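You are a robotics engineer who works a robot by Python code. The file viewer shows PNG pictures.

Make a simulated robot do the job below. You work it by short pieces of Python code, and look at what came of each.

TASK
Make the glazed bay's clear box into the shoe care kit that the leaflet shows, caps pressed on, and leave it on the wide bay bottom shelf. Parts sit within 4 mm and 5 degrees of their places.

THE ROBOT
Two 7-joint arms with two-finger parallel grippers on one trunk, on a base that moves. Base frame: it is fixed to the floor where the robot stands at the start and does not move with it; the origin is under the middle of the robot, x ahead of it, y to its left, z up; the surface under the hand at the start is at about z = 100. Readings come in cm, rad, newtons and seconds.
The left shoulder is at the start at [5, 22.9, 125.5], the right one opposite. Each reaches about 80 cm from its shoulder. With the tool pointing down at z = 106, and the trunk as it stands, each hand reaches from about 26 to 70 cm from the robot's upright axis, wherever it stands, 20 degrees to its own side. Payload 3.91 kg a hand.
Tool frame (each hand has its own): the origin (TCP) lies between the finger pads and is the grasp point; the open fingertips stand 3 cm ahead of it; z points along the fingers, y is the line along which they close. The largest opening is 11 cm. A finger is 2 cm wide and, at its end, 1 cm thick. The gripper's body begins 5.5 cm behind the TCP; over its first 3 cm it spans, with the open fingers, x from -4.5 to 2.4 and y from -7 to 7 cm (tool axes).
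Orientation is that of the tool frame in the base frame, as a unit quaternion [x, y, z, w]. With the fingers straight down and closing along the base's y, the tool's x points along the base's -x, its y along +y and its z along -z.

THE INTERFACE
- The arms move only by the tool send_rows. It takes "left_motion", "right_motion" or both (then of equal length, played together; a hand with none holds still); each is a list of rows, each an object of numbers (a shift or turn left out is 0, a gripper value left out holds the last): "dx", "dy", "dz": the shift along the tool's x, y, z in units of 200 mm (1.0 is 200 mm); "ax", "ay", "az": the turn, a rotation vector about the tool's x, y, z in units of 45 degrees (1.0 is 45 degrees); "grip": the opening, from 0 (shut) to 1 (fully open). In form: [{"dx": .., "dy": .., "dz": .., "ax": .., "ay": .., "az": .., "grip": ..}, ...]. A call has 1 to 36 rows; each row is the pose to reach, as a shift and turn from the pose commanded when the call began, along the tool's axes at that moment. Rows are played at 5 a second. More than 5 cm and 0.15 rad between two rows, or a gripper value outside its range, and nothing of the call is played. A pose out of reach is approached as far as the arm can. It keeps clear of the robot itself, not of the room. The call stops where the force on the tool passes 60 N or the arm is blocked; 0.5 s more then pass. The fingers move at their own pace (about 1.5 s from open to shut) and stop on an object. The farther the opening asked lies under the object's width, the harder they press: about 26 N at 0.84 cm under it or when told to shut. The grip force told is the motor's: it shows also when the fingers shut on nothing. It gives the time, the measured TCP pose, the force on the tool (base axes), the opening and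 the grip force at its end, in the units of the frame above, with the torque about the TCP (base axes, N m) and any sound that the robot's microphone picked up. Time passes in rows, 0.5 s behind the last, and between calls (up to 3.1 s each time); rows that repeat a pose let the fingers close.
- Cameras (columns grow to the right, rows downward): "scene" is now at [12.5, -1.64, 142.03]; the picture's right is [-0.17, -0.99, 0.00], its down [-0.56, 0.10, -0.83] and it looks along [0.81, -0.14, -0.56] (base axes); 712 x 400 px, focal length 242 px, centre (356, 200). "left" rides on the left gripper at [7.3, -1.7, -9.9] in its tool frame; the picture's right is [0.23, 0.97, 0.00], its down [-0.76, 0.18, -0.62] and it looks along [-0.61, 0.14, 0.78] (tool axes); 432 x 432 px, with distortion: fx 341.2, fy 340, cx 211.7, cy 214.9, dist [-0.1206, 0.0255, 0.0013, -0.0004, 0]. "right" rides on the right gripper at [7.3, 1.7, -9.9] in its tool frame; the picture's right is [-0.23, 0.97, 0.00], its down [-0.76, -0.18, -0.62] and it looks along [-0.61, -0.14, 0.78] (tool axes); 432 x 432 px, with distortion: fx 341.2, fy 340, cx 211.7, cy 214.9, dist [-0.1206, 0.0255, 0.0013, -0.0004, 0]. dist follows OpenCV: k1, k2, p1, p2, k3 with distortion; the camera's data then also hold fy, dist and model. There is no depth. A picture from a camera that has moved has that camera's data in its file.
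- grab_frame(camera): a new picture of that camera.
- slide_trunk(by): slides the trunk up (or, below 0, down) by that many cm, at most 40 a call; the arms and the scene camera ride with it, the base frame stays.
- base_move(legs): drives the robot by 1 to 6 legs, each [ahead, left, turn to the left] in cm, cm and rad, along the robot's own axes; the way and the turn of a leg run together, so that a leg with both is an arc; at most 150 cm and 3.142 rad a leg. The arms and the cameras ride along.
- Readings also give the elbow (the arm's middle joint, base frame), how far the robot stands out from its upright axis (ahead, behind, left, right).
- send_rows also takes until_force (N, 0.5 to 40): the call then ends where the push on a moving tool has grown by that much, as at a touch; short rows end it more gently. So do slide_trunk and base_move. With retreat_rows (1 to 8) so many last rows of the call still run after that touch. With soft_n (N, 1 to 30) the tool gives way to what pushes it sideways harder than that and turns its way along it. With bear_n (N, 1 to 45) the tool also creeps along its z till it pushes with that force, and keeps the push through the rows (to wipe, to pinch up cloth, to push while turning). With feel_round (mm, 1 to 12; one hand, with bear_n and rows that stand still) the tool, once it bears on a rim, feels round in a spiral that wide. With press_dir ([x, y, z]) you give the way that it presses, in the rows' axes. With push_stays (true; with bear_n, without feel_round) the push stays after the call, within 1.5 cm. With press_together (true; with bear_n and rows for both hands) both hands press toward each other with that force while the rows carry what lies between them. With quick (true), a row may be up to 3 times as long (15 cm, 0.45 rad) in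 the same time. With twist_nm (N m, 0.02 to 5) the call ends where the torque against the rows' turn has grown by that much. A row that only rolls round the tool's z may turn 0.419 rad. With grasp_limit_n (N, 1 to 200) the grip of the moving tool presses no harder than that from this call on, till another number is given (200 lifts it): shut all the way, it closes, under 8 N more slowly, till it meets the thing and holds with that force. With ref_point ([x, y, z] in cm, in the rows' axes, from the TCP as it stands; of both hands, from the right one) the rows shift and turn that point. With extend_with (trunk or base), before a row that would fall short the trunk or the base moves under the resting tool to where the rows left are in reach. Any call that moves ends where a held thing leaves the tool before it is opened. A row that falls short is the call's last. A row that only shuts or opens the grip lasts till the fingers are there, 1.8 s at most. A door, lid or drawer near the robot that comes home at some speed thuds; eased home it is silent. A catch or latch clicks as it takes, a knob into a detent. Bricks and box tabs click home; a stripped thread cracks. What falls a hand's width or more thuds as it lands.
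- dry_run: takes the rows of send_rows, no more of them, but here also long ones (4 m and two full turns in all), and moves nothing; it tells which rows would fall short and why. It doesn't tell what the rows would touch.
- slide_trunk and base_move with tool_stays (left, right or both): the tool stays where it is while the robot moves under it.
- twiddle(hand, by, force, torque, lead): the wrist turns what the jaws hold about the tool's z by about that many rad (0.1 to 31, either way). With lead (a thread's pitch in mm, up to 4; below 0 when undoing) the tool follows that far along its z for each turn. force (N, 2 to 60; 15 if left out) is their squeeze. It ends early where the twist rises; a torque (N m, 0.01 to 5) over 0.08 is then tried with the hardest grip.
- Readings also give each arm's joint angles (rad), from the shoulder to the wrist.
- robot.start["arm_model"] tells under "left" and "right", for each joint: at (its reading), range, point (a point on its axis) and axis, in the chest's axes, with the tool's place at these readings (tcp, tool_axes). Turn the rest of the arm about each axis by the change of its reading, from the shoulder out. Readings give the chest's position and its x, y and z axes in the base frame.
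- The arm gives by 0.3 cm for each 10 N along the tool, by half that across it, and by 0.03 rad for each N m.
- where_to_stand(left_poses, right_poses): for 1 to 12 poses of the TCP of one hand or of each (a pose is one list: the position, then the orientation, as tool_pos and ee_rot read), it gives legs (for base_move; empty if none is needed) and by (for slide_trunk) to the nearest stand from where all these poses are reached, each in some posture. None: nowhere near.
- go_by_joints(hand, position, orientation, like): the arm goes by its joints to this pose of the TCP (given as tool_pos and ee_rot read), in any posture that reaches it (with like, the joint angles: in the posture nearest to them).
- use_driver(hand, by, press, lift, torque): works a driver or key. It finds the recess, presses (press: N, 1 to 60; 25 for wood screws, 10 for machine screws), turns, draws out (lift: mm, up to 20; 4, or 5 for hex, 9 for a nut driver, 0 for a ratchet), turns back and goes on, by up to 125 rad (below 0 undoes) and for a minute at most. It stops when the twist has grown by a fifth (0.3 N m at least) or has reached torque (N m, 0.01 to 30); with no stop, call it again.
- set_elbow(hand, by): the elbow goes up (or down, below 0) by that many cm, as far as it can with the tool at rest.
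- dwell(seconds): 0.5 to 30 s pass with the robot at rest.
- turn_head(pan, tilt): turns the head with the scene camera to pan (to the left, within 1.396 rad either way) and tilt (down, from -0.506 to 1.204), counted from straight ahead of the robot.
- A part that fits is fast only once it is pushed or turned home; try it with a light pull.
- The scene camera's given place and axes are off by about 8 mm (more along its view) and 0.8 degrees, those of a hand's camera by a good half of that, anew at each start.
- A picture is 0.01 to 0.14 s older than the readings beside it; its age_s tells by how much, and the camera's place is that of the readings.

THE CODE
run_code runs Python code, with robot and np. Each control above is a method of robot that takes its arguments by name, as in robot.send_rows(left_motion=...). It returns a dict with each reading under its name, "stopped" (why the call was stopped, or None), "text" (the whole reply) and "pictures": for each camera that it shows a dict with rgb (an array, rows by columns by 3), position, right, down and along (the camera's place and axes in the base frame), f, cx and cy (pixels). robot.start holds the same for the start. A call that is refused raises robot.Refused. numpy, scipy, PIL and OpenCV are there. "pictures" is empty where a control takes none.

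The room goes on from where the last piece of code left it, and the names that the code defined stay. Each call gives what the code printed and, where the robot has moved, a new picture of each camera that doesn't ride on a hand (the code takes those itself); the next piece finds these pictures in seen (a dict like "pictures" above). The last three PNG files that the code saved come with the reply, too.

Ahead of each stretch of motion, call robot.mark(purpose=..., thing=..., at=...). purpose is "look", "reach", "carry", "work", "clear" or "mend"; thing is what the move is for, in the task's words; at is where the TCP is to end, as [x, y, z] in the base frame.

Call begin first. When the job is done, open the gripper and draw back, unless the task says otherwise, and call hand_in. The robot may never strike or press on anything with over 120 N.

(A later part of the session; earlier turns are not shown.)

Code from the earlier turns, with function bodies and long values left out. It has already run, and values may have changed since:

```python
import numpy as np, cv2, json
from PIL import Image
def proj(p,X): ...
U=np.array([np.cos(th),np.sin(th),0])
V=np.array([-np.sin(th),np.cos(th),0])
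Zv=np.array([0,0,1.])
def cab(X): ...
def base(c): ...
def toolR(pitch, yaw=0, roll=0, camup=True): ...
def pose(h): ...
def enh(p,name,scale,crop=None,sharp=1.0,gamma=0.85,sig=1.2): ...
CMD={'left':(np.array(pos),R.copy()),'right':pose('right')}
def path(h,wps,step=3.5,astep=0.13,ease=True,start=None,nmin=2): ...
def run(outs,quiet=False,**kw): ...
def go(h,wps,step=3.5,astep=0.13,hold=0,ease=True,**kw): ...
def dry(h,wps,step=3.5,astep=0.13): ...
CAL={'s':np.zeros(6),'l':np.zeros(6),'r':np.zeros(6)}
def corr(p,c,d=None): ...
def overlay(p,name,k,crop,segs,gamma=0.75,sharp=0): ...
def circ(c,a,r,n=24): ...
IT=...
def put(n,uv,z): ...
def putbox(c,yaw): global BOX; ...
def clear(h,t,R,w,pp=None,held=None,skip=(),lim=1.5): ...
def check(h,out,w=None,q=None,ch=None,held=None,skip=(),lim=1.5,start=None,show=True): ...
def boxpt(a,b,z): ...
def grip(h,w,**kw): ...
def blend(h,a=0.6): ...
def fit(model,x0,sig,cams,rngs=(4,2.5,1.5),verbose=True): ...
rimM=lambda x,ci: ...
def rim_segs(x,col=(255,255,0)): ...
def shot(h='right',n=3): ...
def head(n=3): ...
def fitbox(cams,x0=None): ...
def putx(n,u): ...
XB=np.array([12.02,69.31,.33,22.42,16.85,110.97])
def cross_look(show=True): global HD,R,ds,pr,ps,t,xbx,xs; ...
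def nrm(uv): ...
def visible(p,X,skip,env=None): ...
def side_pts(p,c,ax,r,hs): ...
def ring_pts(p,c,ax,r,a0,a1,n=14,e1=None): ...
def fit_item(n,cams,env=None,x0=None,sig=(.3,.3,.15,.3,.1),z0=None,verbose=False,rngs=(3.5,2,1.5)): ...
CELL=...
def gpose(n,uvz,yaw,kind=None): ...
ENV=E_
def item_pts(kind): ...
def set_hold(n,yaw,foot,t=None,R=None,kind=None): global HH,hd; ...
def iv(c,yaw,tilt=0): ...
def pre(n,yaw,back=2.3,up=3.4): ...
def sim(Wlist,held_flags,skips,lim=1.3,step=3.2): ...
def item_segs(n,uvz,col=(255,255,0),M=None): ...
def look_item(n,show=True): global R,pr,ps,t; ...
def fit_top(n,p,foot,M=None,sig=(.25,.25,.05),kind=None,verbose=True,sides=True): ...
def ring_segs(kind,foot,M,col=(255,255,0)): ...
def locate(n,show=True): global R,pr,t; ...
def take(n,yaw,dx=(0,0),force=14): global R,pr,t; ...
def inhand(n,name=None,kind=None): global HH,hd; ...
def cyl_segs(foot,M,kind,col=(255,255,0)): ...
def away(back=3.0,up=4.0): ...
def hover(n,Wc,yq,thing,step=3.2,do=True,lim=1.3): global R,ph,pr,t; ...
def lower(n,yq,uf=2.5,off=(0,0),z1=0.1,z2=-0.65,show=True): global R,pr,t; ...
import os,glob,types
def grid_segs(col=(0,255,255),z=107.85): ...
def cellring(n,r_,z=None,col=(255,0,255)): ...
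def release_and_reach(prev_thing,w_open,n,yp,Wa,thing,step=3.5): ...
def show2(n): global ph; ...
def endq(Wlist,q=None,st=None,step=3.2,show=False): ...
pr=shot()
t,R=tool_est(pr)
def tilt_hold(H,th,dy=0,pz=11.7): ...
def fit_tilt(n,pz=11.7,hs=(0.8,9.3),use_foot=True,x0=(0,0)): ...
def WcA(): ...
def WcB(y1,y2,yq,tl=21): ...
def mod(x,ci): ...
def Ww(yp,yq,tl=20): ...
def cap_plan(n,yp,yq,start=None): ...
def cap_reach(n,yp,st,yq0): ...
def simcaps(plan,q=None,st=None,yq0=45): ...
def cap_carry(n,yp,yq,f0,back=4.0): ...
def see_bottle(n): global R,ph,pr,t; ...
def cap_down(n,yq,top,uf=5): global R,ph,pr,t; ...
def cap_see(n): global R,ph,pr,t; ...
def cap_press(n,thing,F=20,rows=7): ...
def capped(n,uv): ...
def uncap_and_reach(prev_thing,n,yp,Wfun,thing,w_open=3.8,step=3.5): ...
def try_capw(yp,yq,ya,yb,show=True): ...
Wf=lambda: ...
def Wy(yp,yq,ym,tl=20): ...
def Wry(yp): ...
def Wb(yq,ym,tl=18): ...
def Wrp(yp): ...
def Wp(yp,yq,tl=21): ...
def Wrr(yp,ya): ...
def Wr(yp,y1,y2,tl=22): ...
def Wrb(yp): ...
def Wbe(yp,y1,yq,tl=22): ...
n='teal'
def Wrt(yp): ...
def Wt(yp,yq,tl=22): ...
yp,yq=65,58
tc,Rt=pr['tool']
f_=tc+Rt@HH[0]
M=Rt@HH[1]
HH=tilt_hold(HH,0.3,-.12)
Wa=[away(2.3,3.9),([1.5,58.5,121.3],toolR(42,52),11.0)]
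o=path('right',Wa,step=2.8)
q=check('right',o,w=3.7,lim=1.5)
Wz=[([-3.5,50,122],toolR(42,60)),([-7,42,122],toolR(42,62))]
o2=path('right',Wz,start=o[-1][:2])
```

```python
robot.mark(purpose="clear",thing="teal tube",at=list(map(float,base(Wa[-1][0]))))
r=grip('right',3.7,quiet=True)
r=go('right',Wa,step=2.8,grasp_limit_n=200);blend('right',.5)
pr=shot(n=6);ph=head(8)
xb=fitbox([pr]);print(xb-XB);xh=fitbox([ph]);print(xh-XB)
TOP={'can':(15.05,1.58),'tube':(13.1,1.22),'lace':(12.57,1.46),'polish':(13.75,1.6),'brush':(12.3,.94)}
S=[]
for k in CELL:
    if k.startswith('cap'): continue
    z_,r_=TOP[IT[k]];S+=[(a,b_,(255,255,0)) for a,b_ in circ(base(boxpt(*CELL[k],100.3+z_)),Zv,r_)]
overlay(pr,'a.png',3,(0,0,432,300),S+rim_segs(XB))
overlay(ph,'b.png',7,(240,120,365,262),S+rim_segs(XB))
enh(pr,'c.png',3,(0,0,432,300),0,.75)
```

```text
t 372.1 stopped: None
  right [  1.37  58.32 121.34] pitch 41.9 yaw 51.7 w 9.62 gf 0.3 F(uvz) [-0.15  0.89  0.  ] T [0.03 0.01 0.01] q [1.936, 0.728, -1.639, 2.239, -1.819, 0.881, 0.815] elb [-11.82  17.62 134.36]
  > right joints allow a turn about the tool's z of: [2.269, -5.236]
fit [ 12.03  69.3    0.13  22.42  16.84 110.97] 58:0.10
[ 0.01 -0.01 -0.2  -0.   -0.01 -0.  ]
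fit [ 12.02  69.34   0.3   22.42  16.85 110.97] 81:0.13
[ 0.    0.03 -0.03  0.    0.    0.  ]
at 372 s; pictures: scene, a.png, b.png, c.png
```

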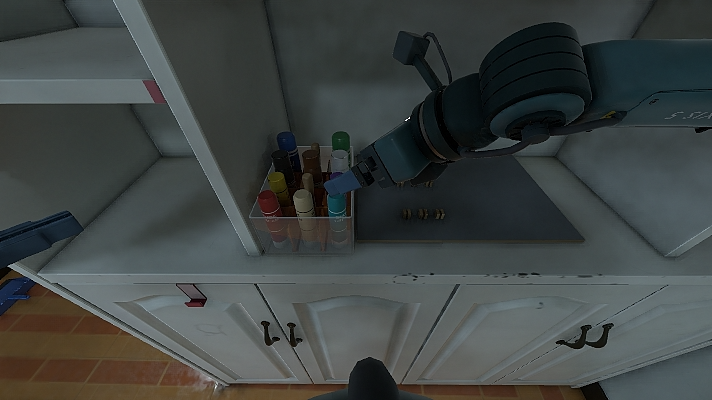

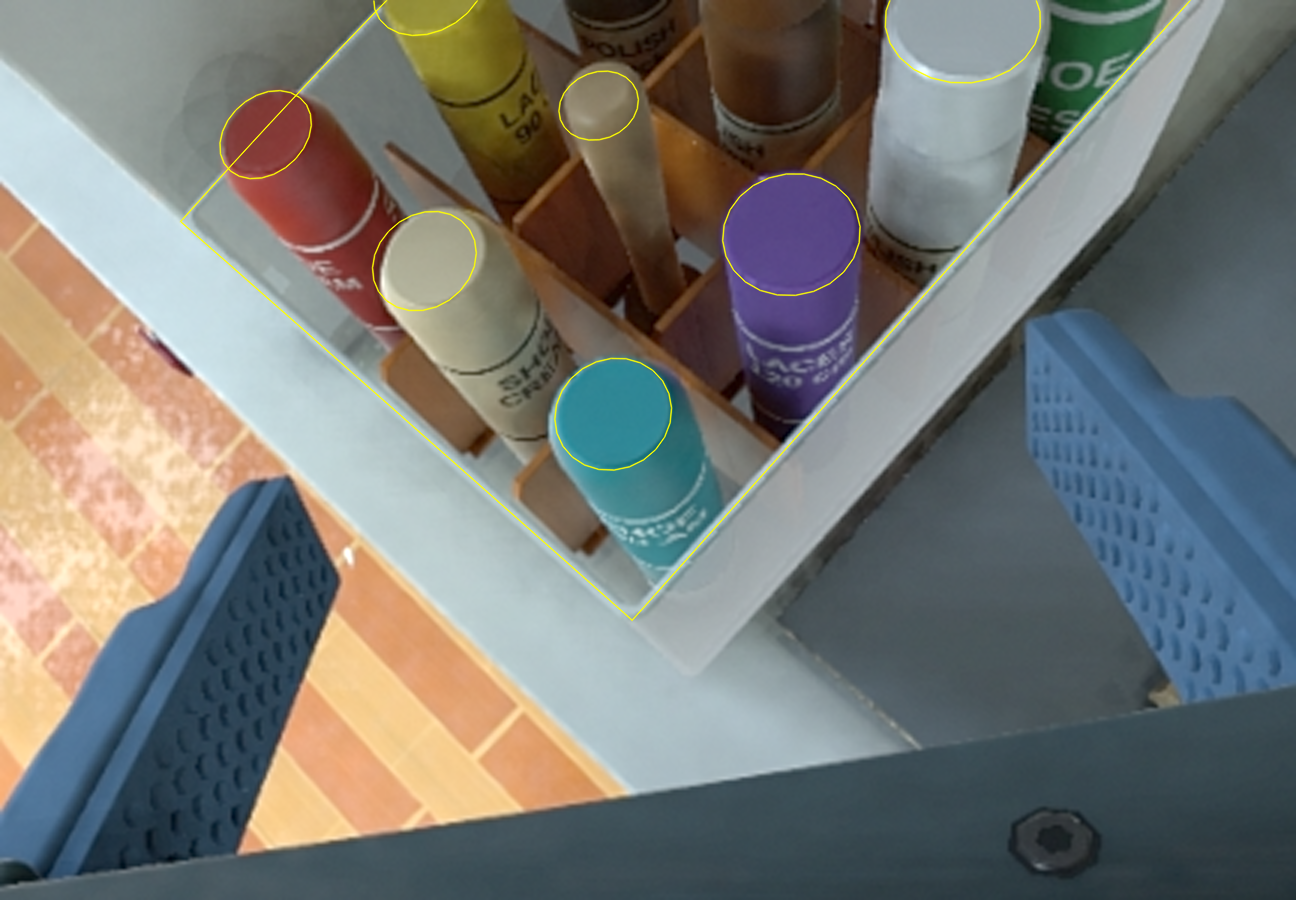

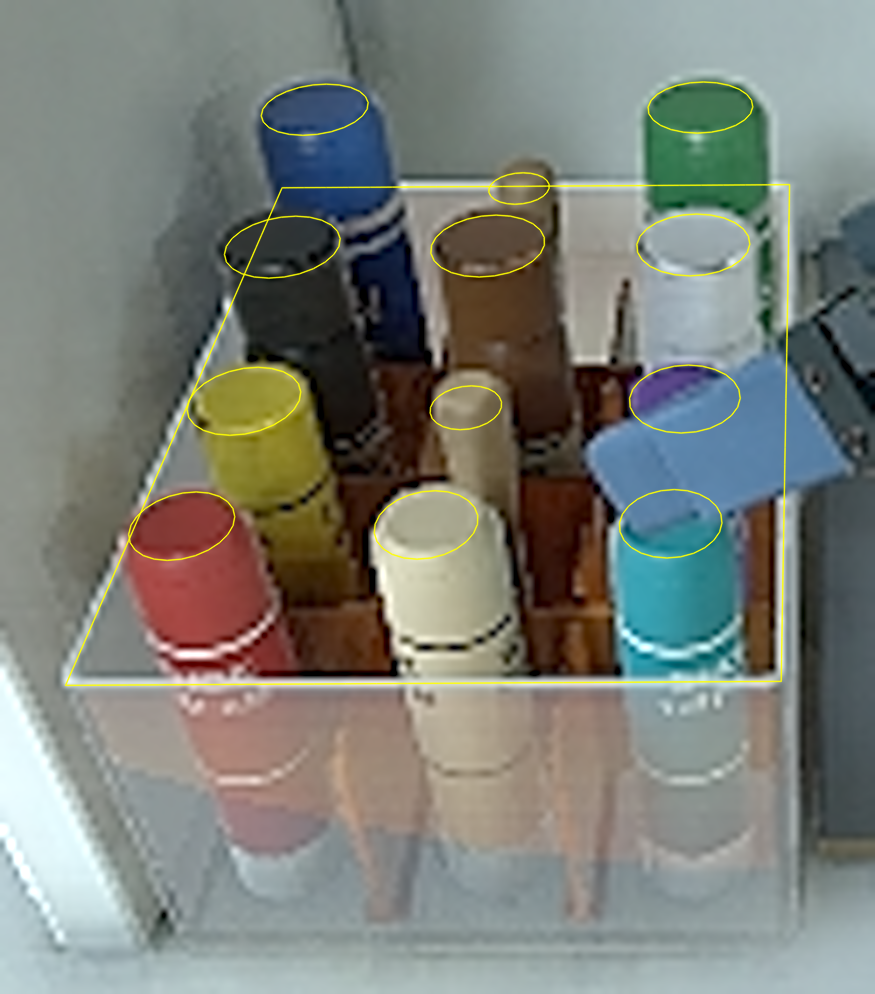

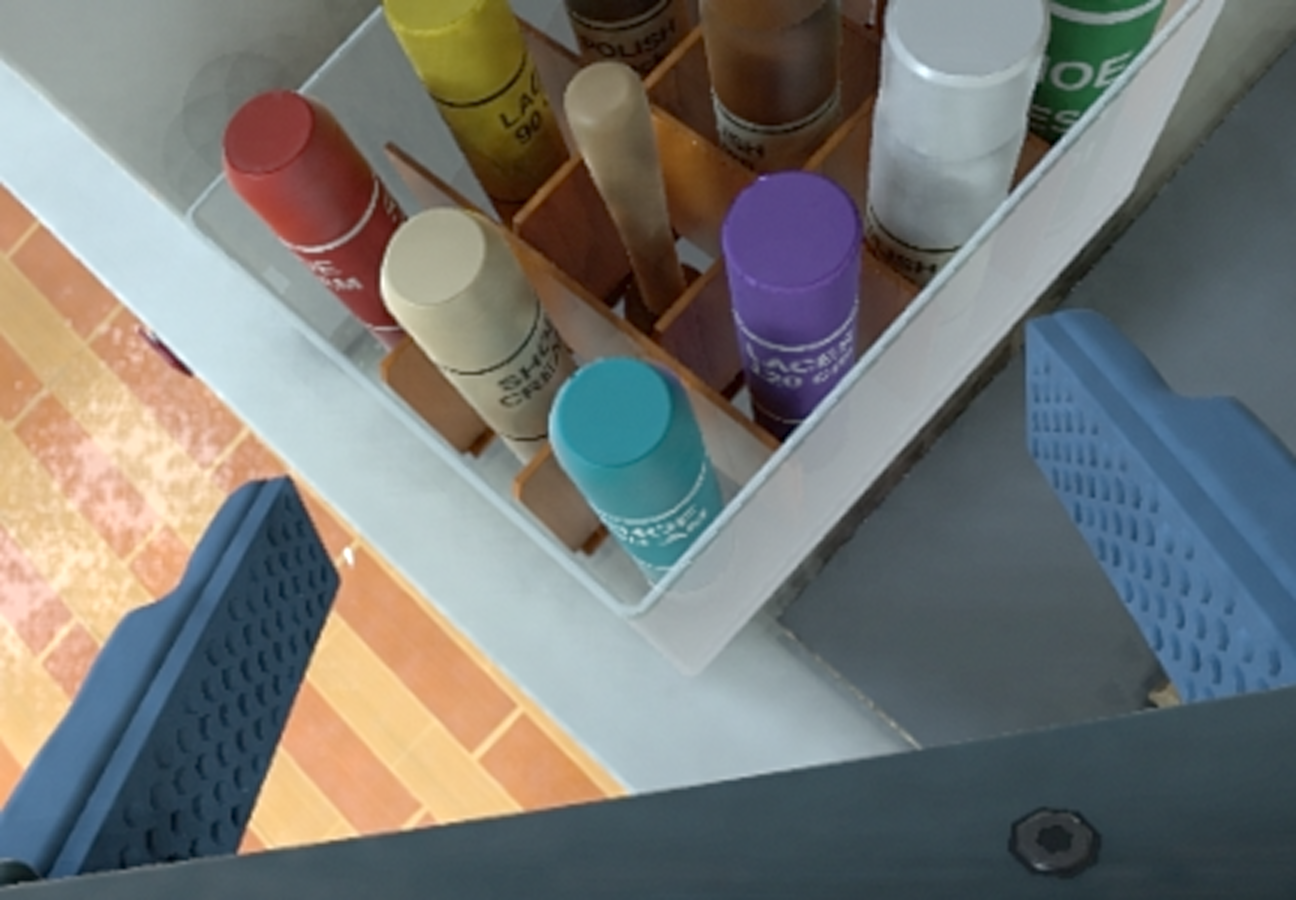

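```python
import json
fs=sorted(glob.glob('pics/*_right.json'),key=lambda s:int(os.path.basename(s).split('_')[0]))
print(json.load(open(fs[-1])))
sc=sorted(glob.glob('pics/*_scene.png'),key=lambda s:int(os.path.basename(s).split('_')[0]))
ims=[Image.open(s_) for s_ in (sc[0],sc[3],sc[5],sc[7])]
W_=Image.new('RGB',(1424,800))
for i,im_ in enumerate(ims): W_.paste(im_,((i%2)*712,(i//2)*400))
W_=Image.fromarray((255*(np.array(W_)/255.)**.7).astype(np.uint8));W_.save('a.png')
print(ENV['door'],ENV['hinge'])
```

```text
{'position': [67.25, 38.72, 133.29], 'right': [0.4506, -0.8758, -0.1727], 'down': [-0.891, -0.4291, -0.1483], 'along': [0.0557, 0.2207, -0.9738], 'f': 341.2, 'cx': 211.7, 'cy': 214.9, 'fy': 340.0, 'dist': [-0.1206, 0.0255, 0.0013, -0.0004, 0], 'model': 'radial', 'age_s': 0.038}
[('b', array([-20.5, -39.5, 165. ]), array([20.5,  1.5, 65. ]), np.float64(0.0))] [('b', array([  0.75, -38.15, 117.  ]), array([6.25, 1.85, 4.  ]), np.float64(0.0))]
at 372 s; pictures: a.png
```

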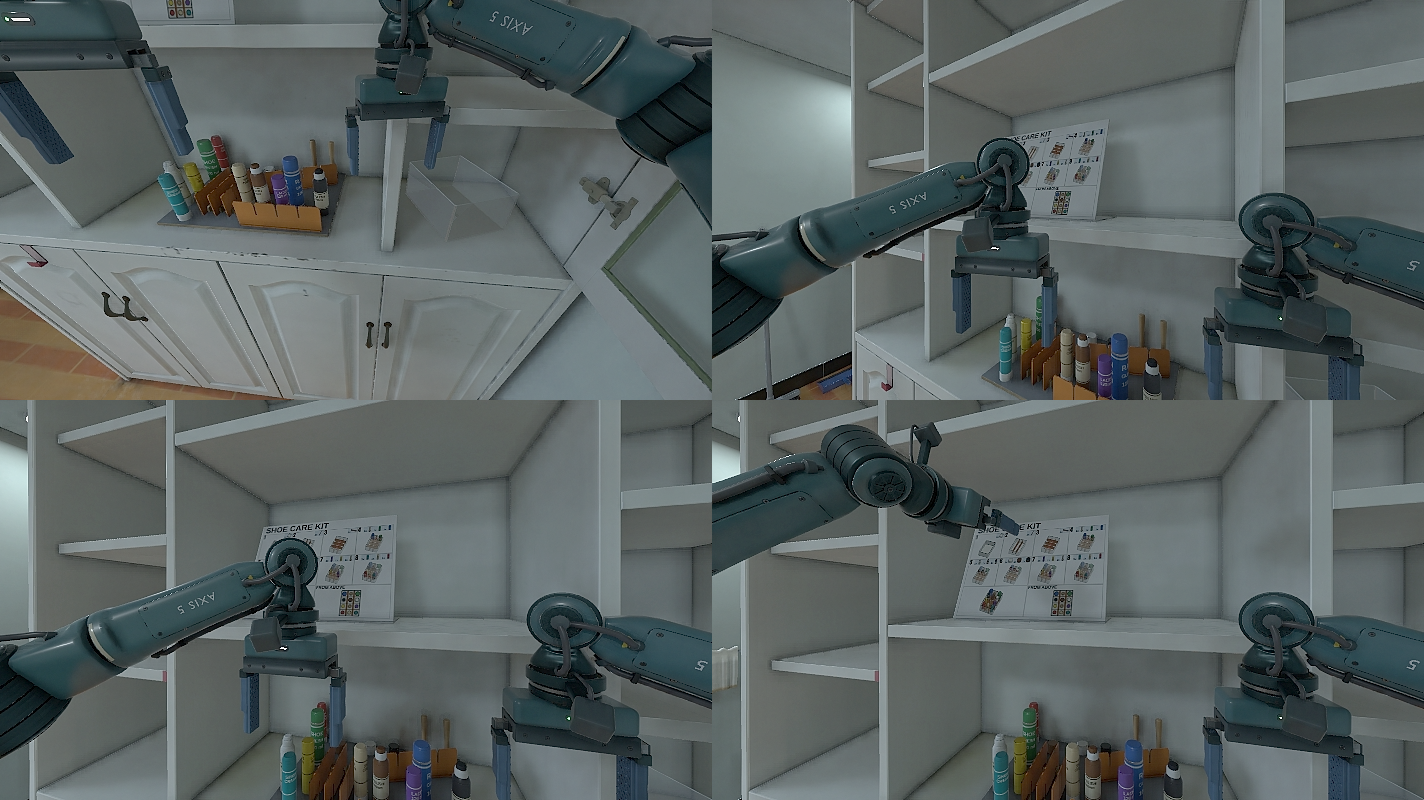

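```python
uniq=[]
for f_ in fs[::-1]:
    j=json.load(open(f_))
    if not uniq or np.linalg.norm(np.array(j['position'])-uniq[-1][1]['position'])>.3: uniq.append((f_,j))
    if len(uniq)>26: break
def load(f_,j):
    p=dict(j);p['rgb']=np.array(Image.open(f_.replace('.json','.png')).convert('RGB'));p['f32']=p['rgb'].astype(np.float32)
    for k in('position','right','down','along'): p[k]=np.array(p[k],float)
    return corr(p,CAL['r'])
TR={'can':(15.25,1.58,0,360),'tube':(13.3,1.22,0,360),'lace':(12.77,1.46,0,360),'polish':(13.85,1.66,100,260),'brush':(12.5,.94,90,270)}
res={k:[] for k in CELL if not k.startswith('cap')}
for f_,j in uniq:
    p=load(f_,j);c=cab(p['position'])
    if not(55<c[1]<75 and c[2]>129 and c[0]<12): continue
    xb,Mb=fit(rimM,XB,[.4,.4,1,.01,.01,.01],[p],verbose=False);nb=sum(m[2].sum() for m in Mb[0])
    if nb<35: continue
    out=[]
    for k in res:
        z_,r_,a0,a1=TR[IT[k]];c0=base(boxpt(*CELL[k],100.3+z_));uv=proj(p,c0[None])[0]
        if not(25<uv[0]<407 and 22<uv[1]<200): continue
        if f_!=uniq[0][0] and uv[1]>110 and 100<uv[0]<330: continue
        mod=lambda x,ci:[(*ring_pts(p,c0+x[0]*U+x[1]*V,Zv,r_+x[2],a0,a1,24),'rgb','any',None,3)]
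        xx,Mm=fit(mod,[0,0,0],[.3,.3,.04],[p],(5,3,2),verbose=False)
        a_,b_=CELL[k];dy=np.radians(xb[2]-BOX[1]);d=xx[:2]-(xb[:2]-BOX[0]+dy*np.array([-b_,a_]))
        if Mm[0][0][2].sum()>=12: res[k].append(d);out.append(k)
    print(os.path.basename(f_),c,nb,out)
for k,v in res.items(): print(k,np.round(np.array(v)*10,1).tolist(),'median mm',np.round(10*np.median(v,0),1) if v else None)
```

```text
888_right.json [  0.74  55.29 132.87] 58 ['br2', 'purple', 'red', 'beige', 'teal']
868_right.json [  2.74  59.09 133.88] 52 ['brown', 'white', 'yellow', 'br2', 'red']
837_right.json [  3.18  64.61 134.04] 35 ['black', 'brown', 'yellow']
769_right.json [  6.88  59.8  133.54] 58 ['br1', 'green', 'black', 'brown']
739_right.json [  7.08  65.29 132.77] 51 ['br1', 'black', 'white']
blue [] median mm None
br1 [[2.1, -1.6], [1.5, -2.1]] median mm [ 1.8 -1.9]
green [[-0.6, -1.5]] median mm [-0.6 -1.5]
black [[1.3, 0.6], [1.2, 0.9], [0.6, -0.2]] median mm [1.2 0.6]
brown [[1.2, -1.2], [1.1, -1.9], [1.5, -1.2]] median mm [ 1.2 -1.2]
white [[-0.3, -0.9], [-0.5, -0.9]] median mm [-0.4 -0.9]
yellow [[-0.1, -2.9], [0.8, -1.6]] median mm [ 0.4 -2.3]
br2 [[1.6, -0.3], [1.7, -1.3]] median mm [ 1.6 -0.8]
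purple [[-0.8, -0.1]] median mm [-0.8 -0.1]
red [[0.1, -2.2], [0.4, -1.6]] median mm [ 0.2 -1.9]
beige [[1.9, -2.3]] median mm [ 1.9 -2.3]
teal [[0.3, 0.0]] median mm [0.3 0. ]
at 372 s; pictures: none, as the robot has not moved
```

```python
Wz=[([-2.0,51,121.5],toolR(42,64)),([-5.5,44,121],toolR(42,72))]
o=path('right',Wz,step=3.2);check('right',o,w=11,lim=3)
CMD['left']=pose('left');pl,Rl=CMD['left'];ol=[(pl,Rl,11.0)]*len(o)
print(cab(pl),clear('left',pl,Rl,11,None,None,(),4))
robot.mark(purpose="clear",thing="shoe care kit",at=list(map(float,base(Wz[-1][0]))))
r=run({'right':o,'left':ol})
ph=head(8);print(fitbox([ph])-XB)
overlay(ph,'a.png',7,(240,120,365,262),S+rim_segs(XB));enh(ph,'b.png',7,(240,120,365,262),0,.7)
```

```text
7 rows, ik err 0.01 q end [ 1.87  1.38 -1.55  2.38 -1.09  0.93 -0.29] elb [-26.98   6.51 128.03] q4 2.25..2.38 q5 -1.79..-1.09 q6 0.82..0.93 q7 -0.29..0.76
    
[ -9.24  95.39 119.2 ] {}
t 373.9 stopped: None
  right [ -5.51  44.11 120.67] pitch 41.8 yaw 72.4 w 11.01 gf 0.0 F(uvz) [ 0.33 -0.43  0.2 ] T [-0.01  0.01 -0.03] q [1.845, 1.381, -1.534, 2.381, -1.089, 0.929, -0.291] elb [-26.68   6.43 128.08]
  left [ -9.26  95.39 119.19] pitch 8.3 yaw -32.9 w 10.97 gf 0.0 F(uvz) [ 0.13 -0.48  0.4 ] T [0.01 0.02 0.  ] q [0.976, 2.335, -1.482, 2.416, 0.627, 0.597, -2.353] elb [-51.18 106.22 137.24]
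  > left joints allow a turn about the tool's z of: [2.269, -5.934]
  > right joints allow a turn about the tool's z of: [3.316, -2.618]
fit [ 12.04  69.32   0.22  22.42  16.86 110.97] 90:0.12
[ 0.02  0.01 -0.11  0.    0.01  0.  ]
at 374 s; pictures: scene, a.png, b.png
```

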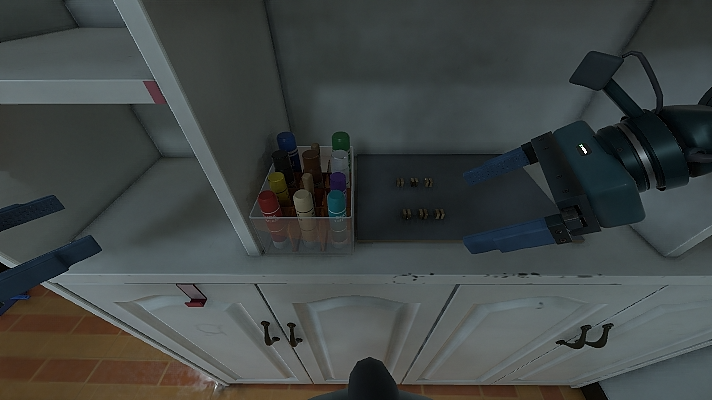

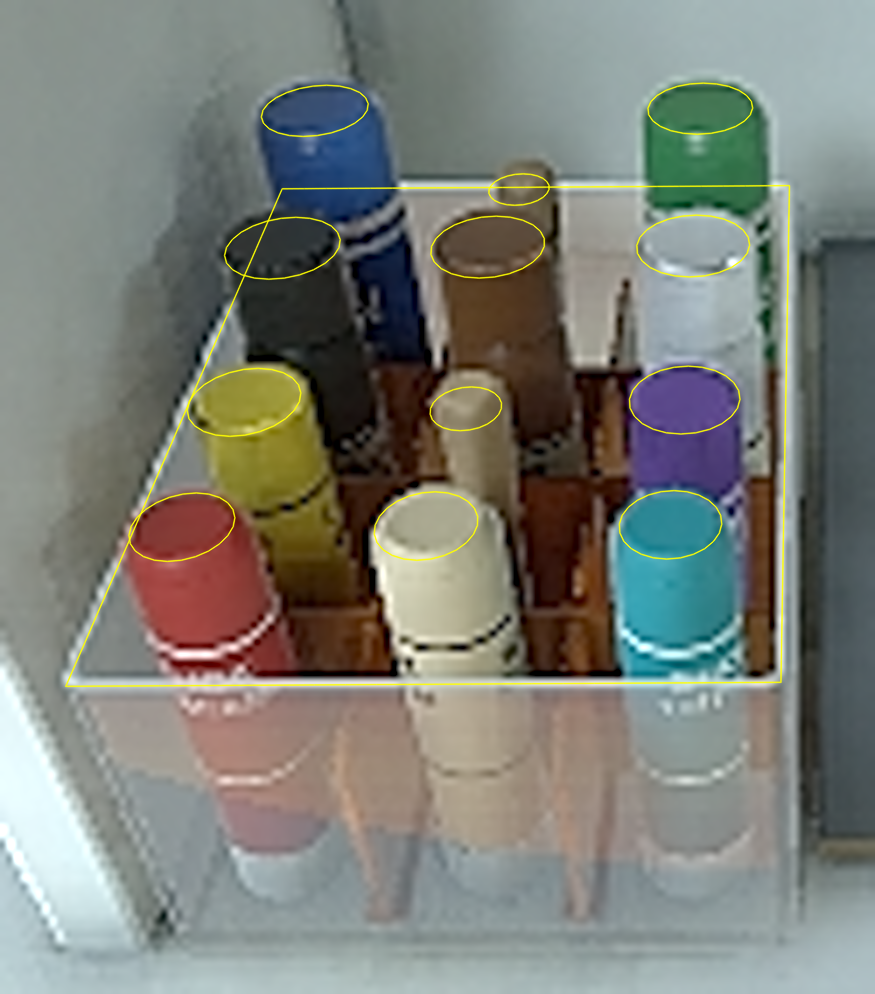

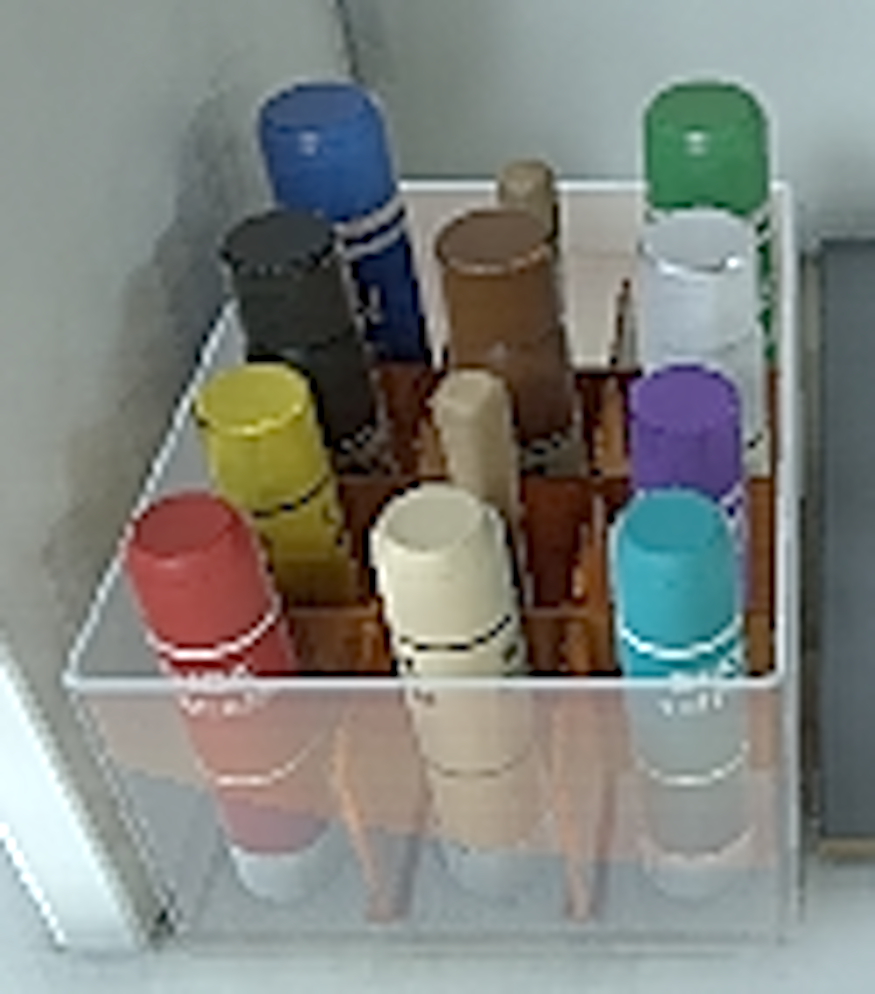

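Request:
hand_in()

```text
Handed in.
```

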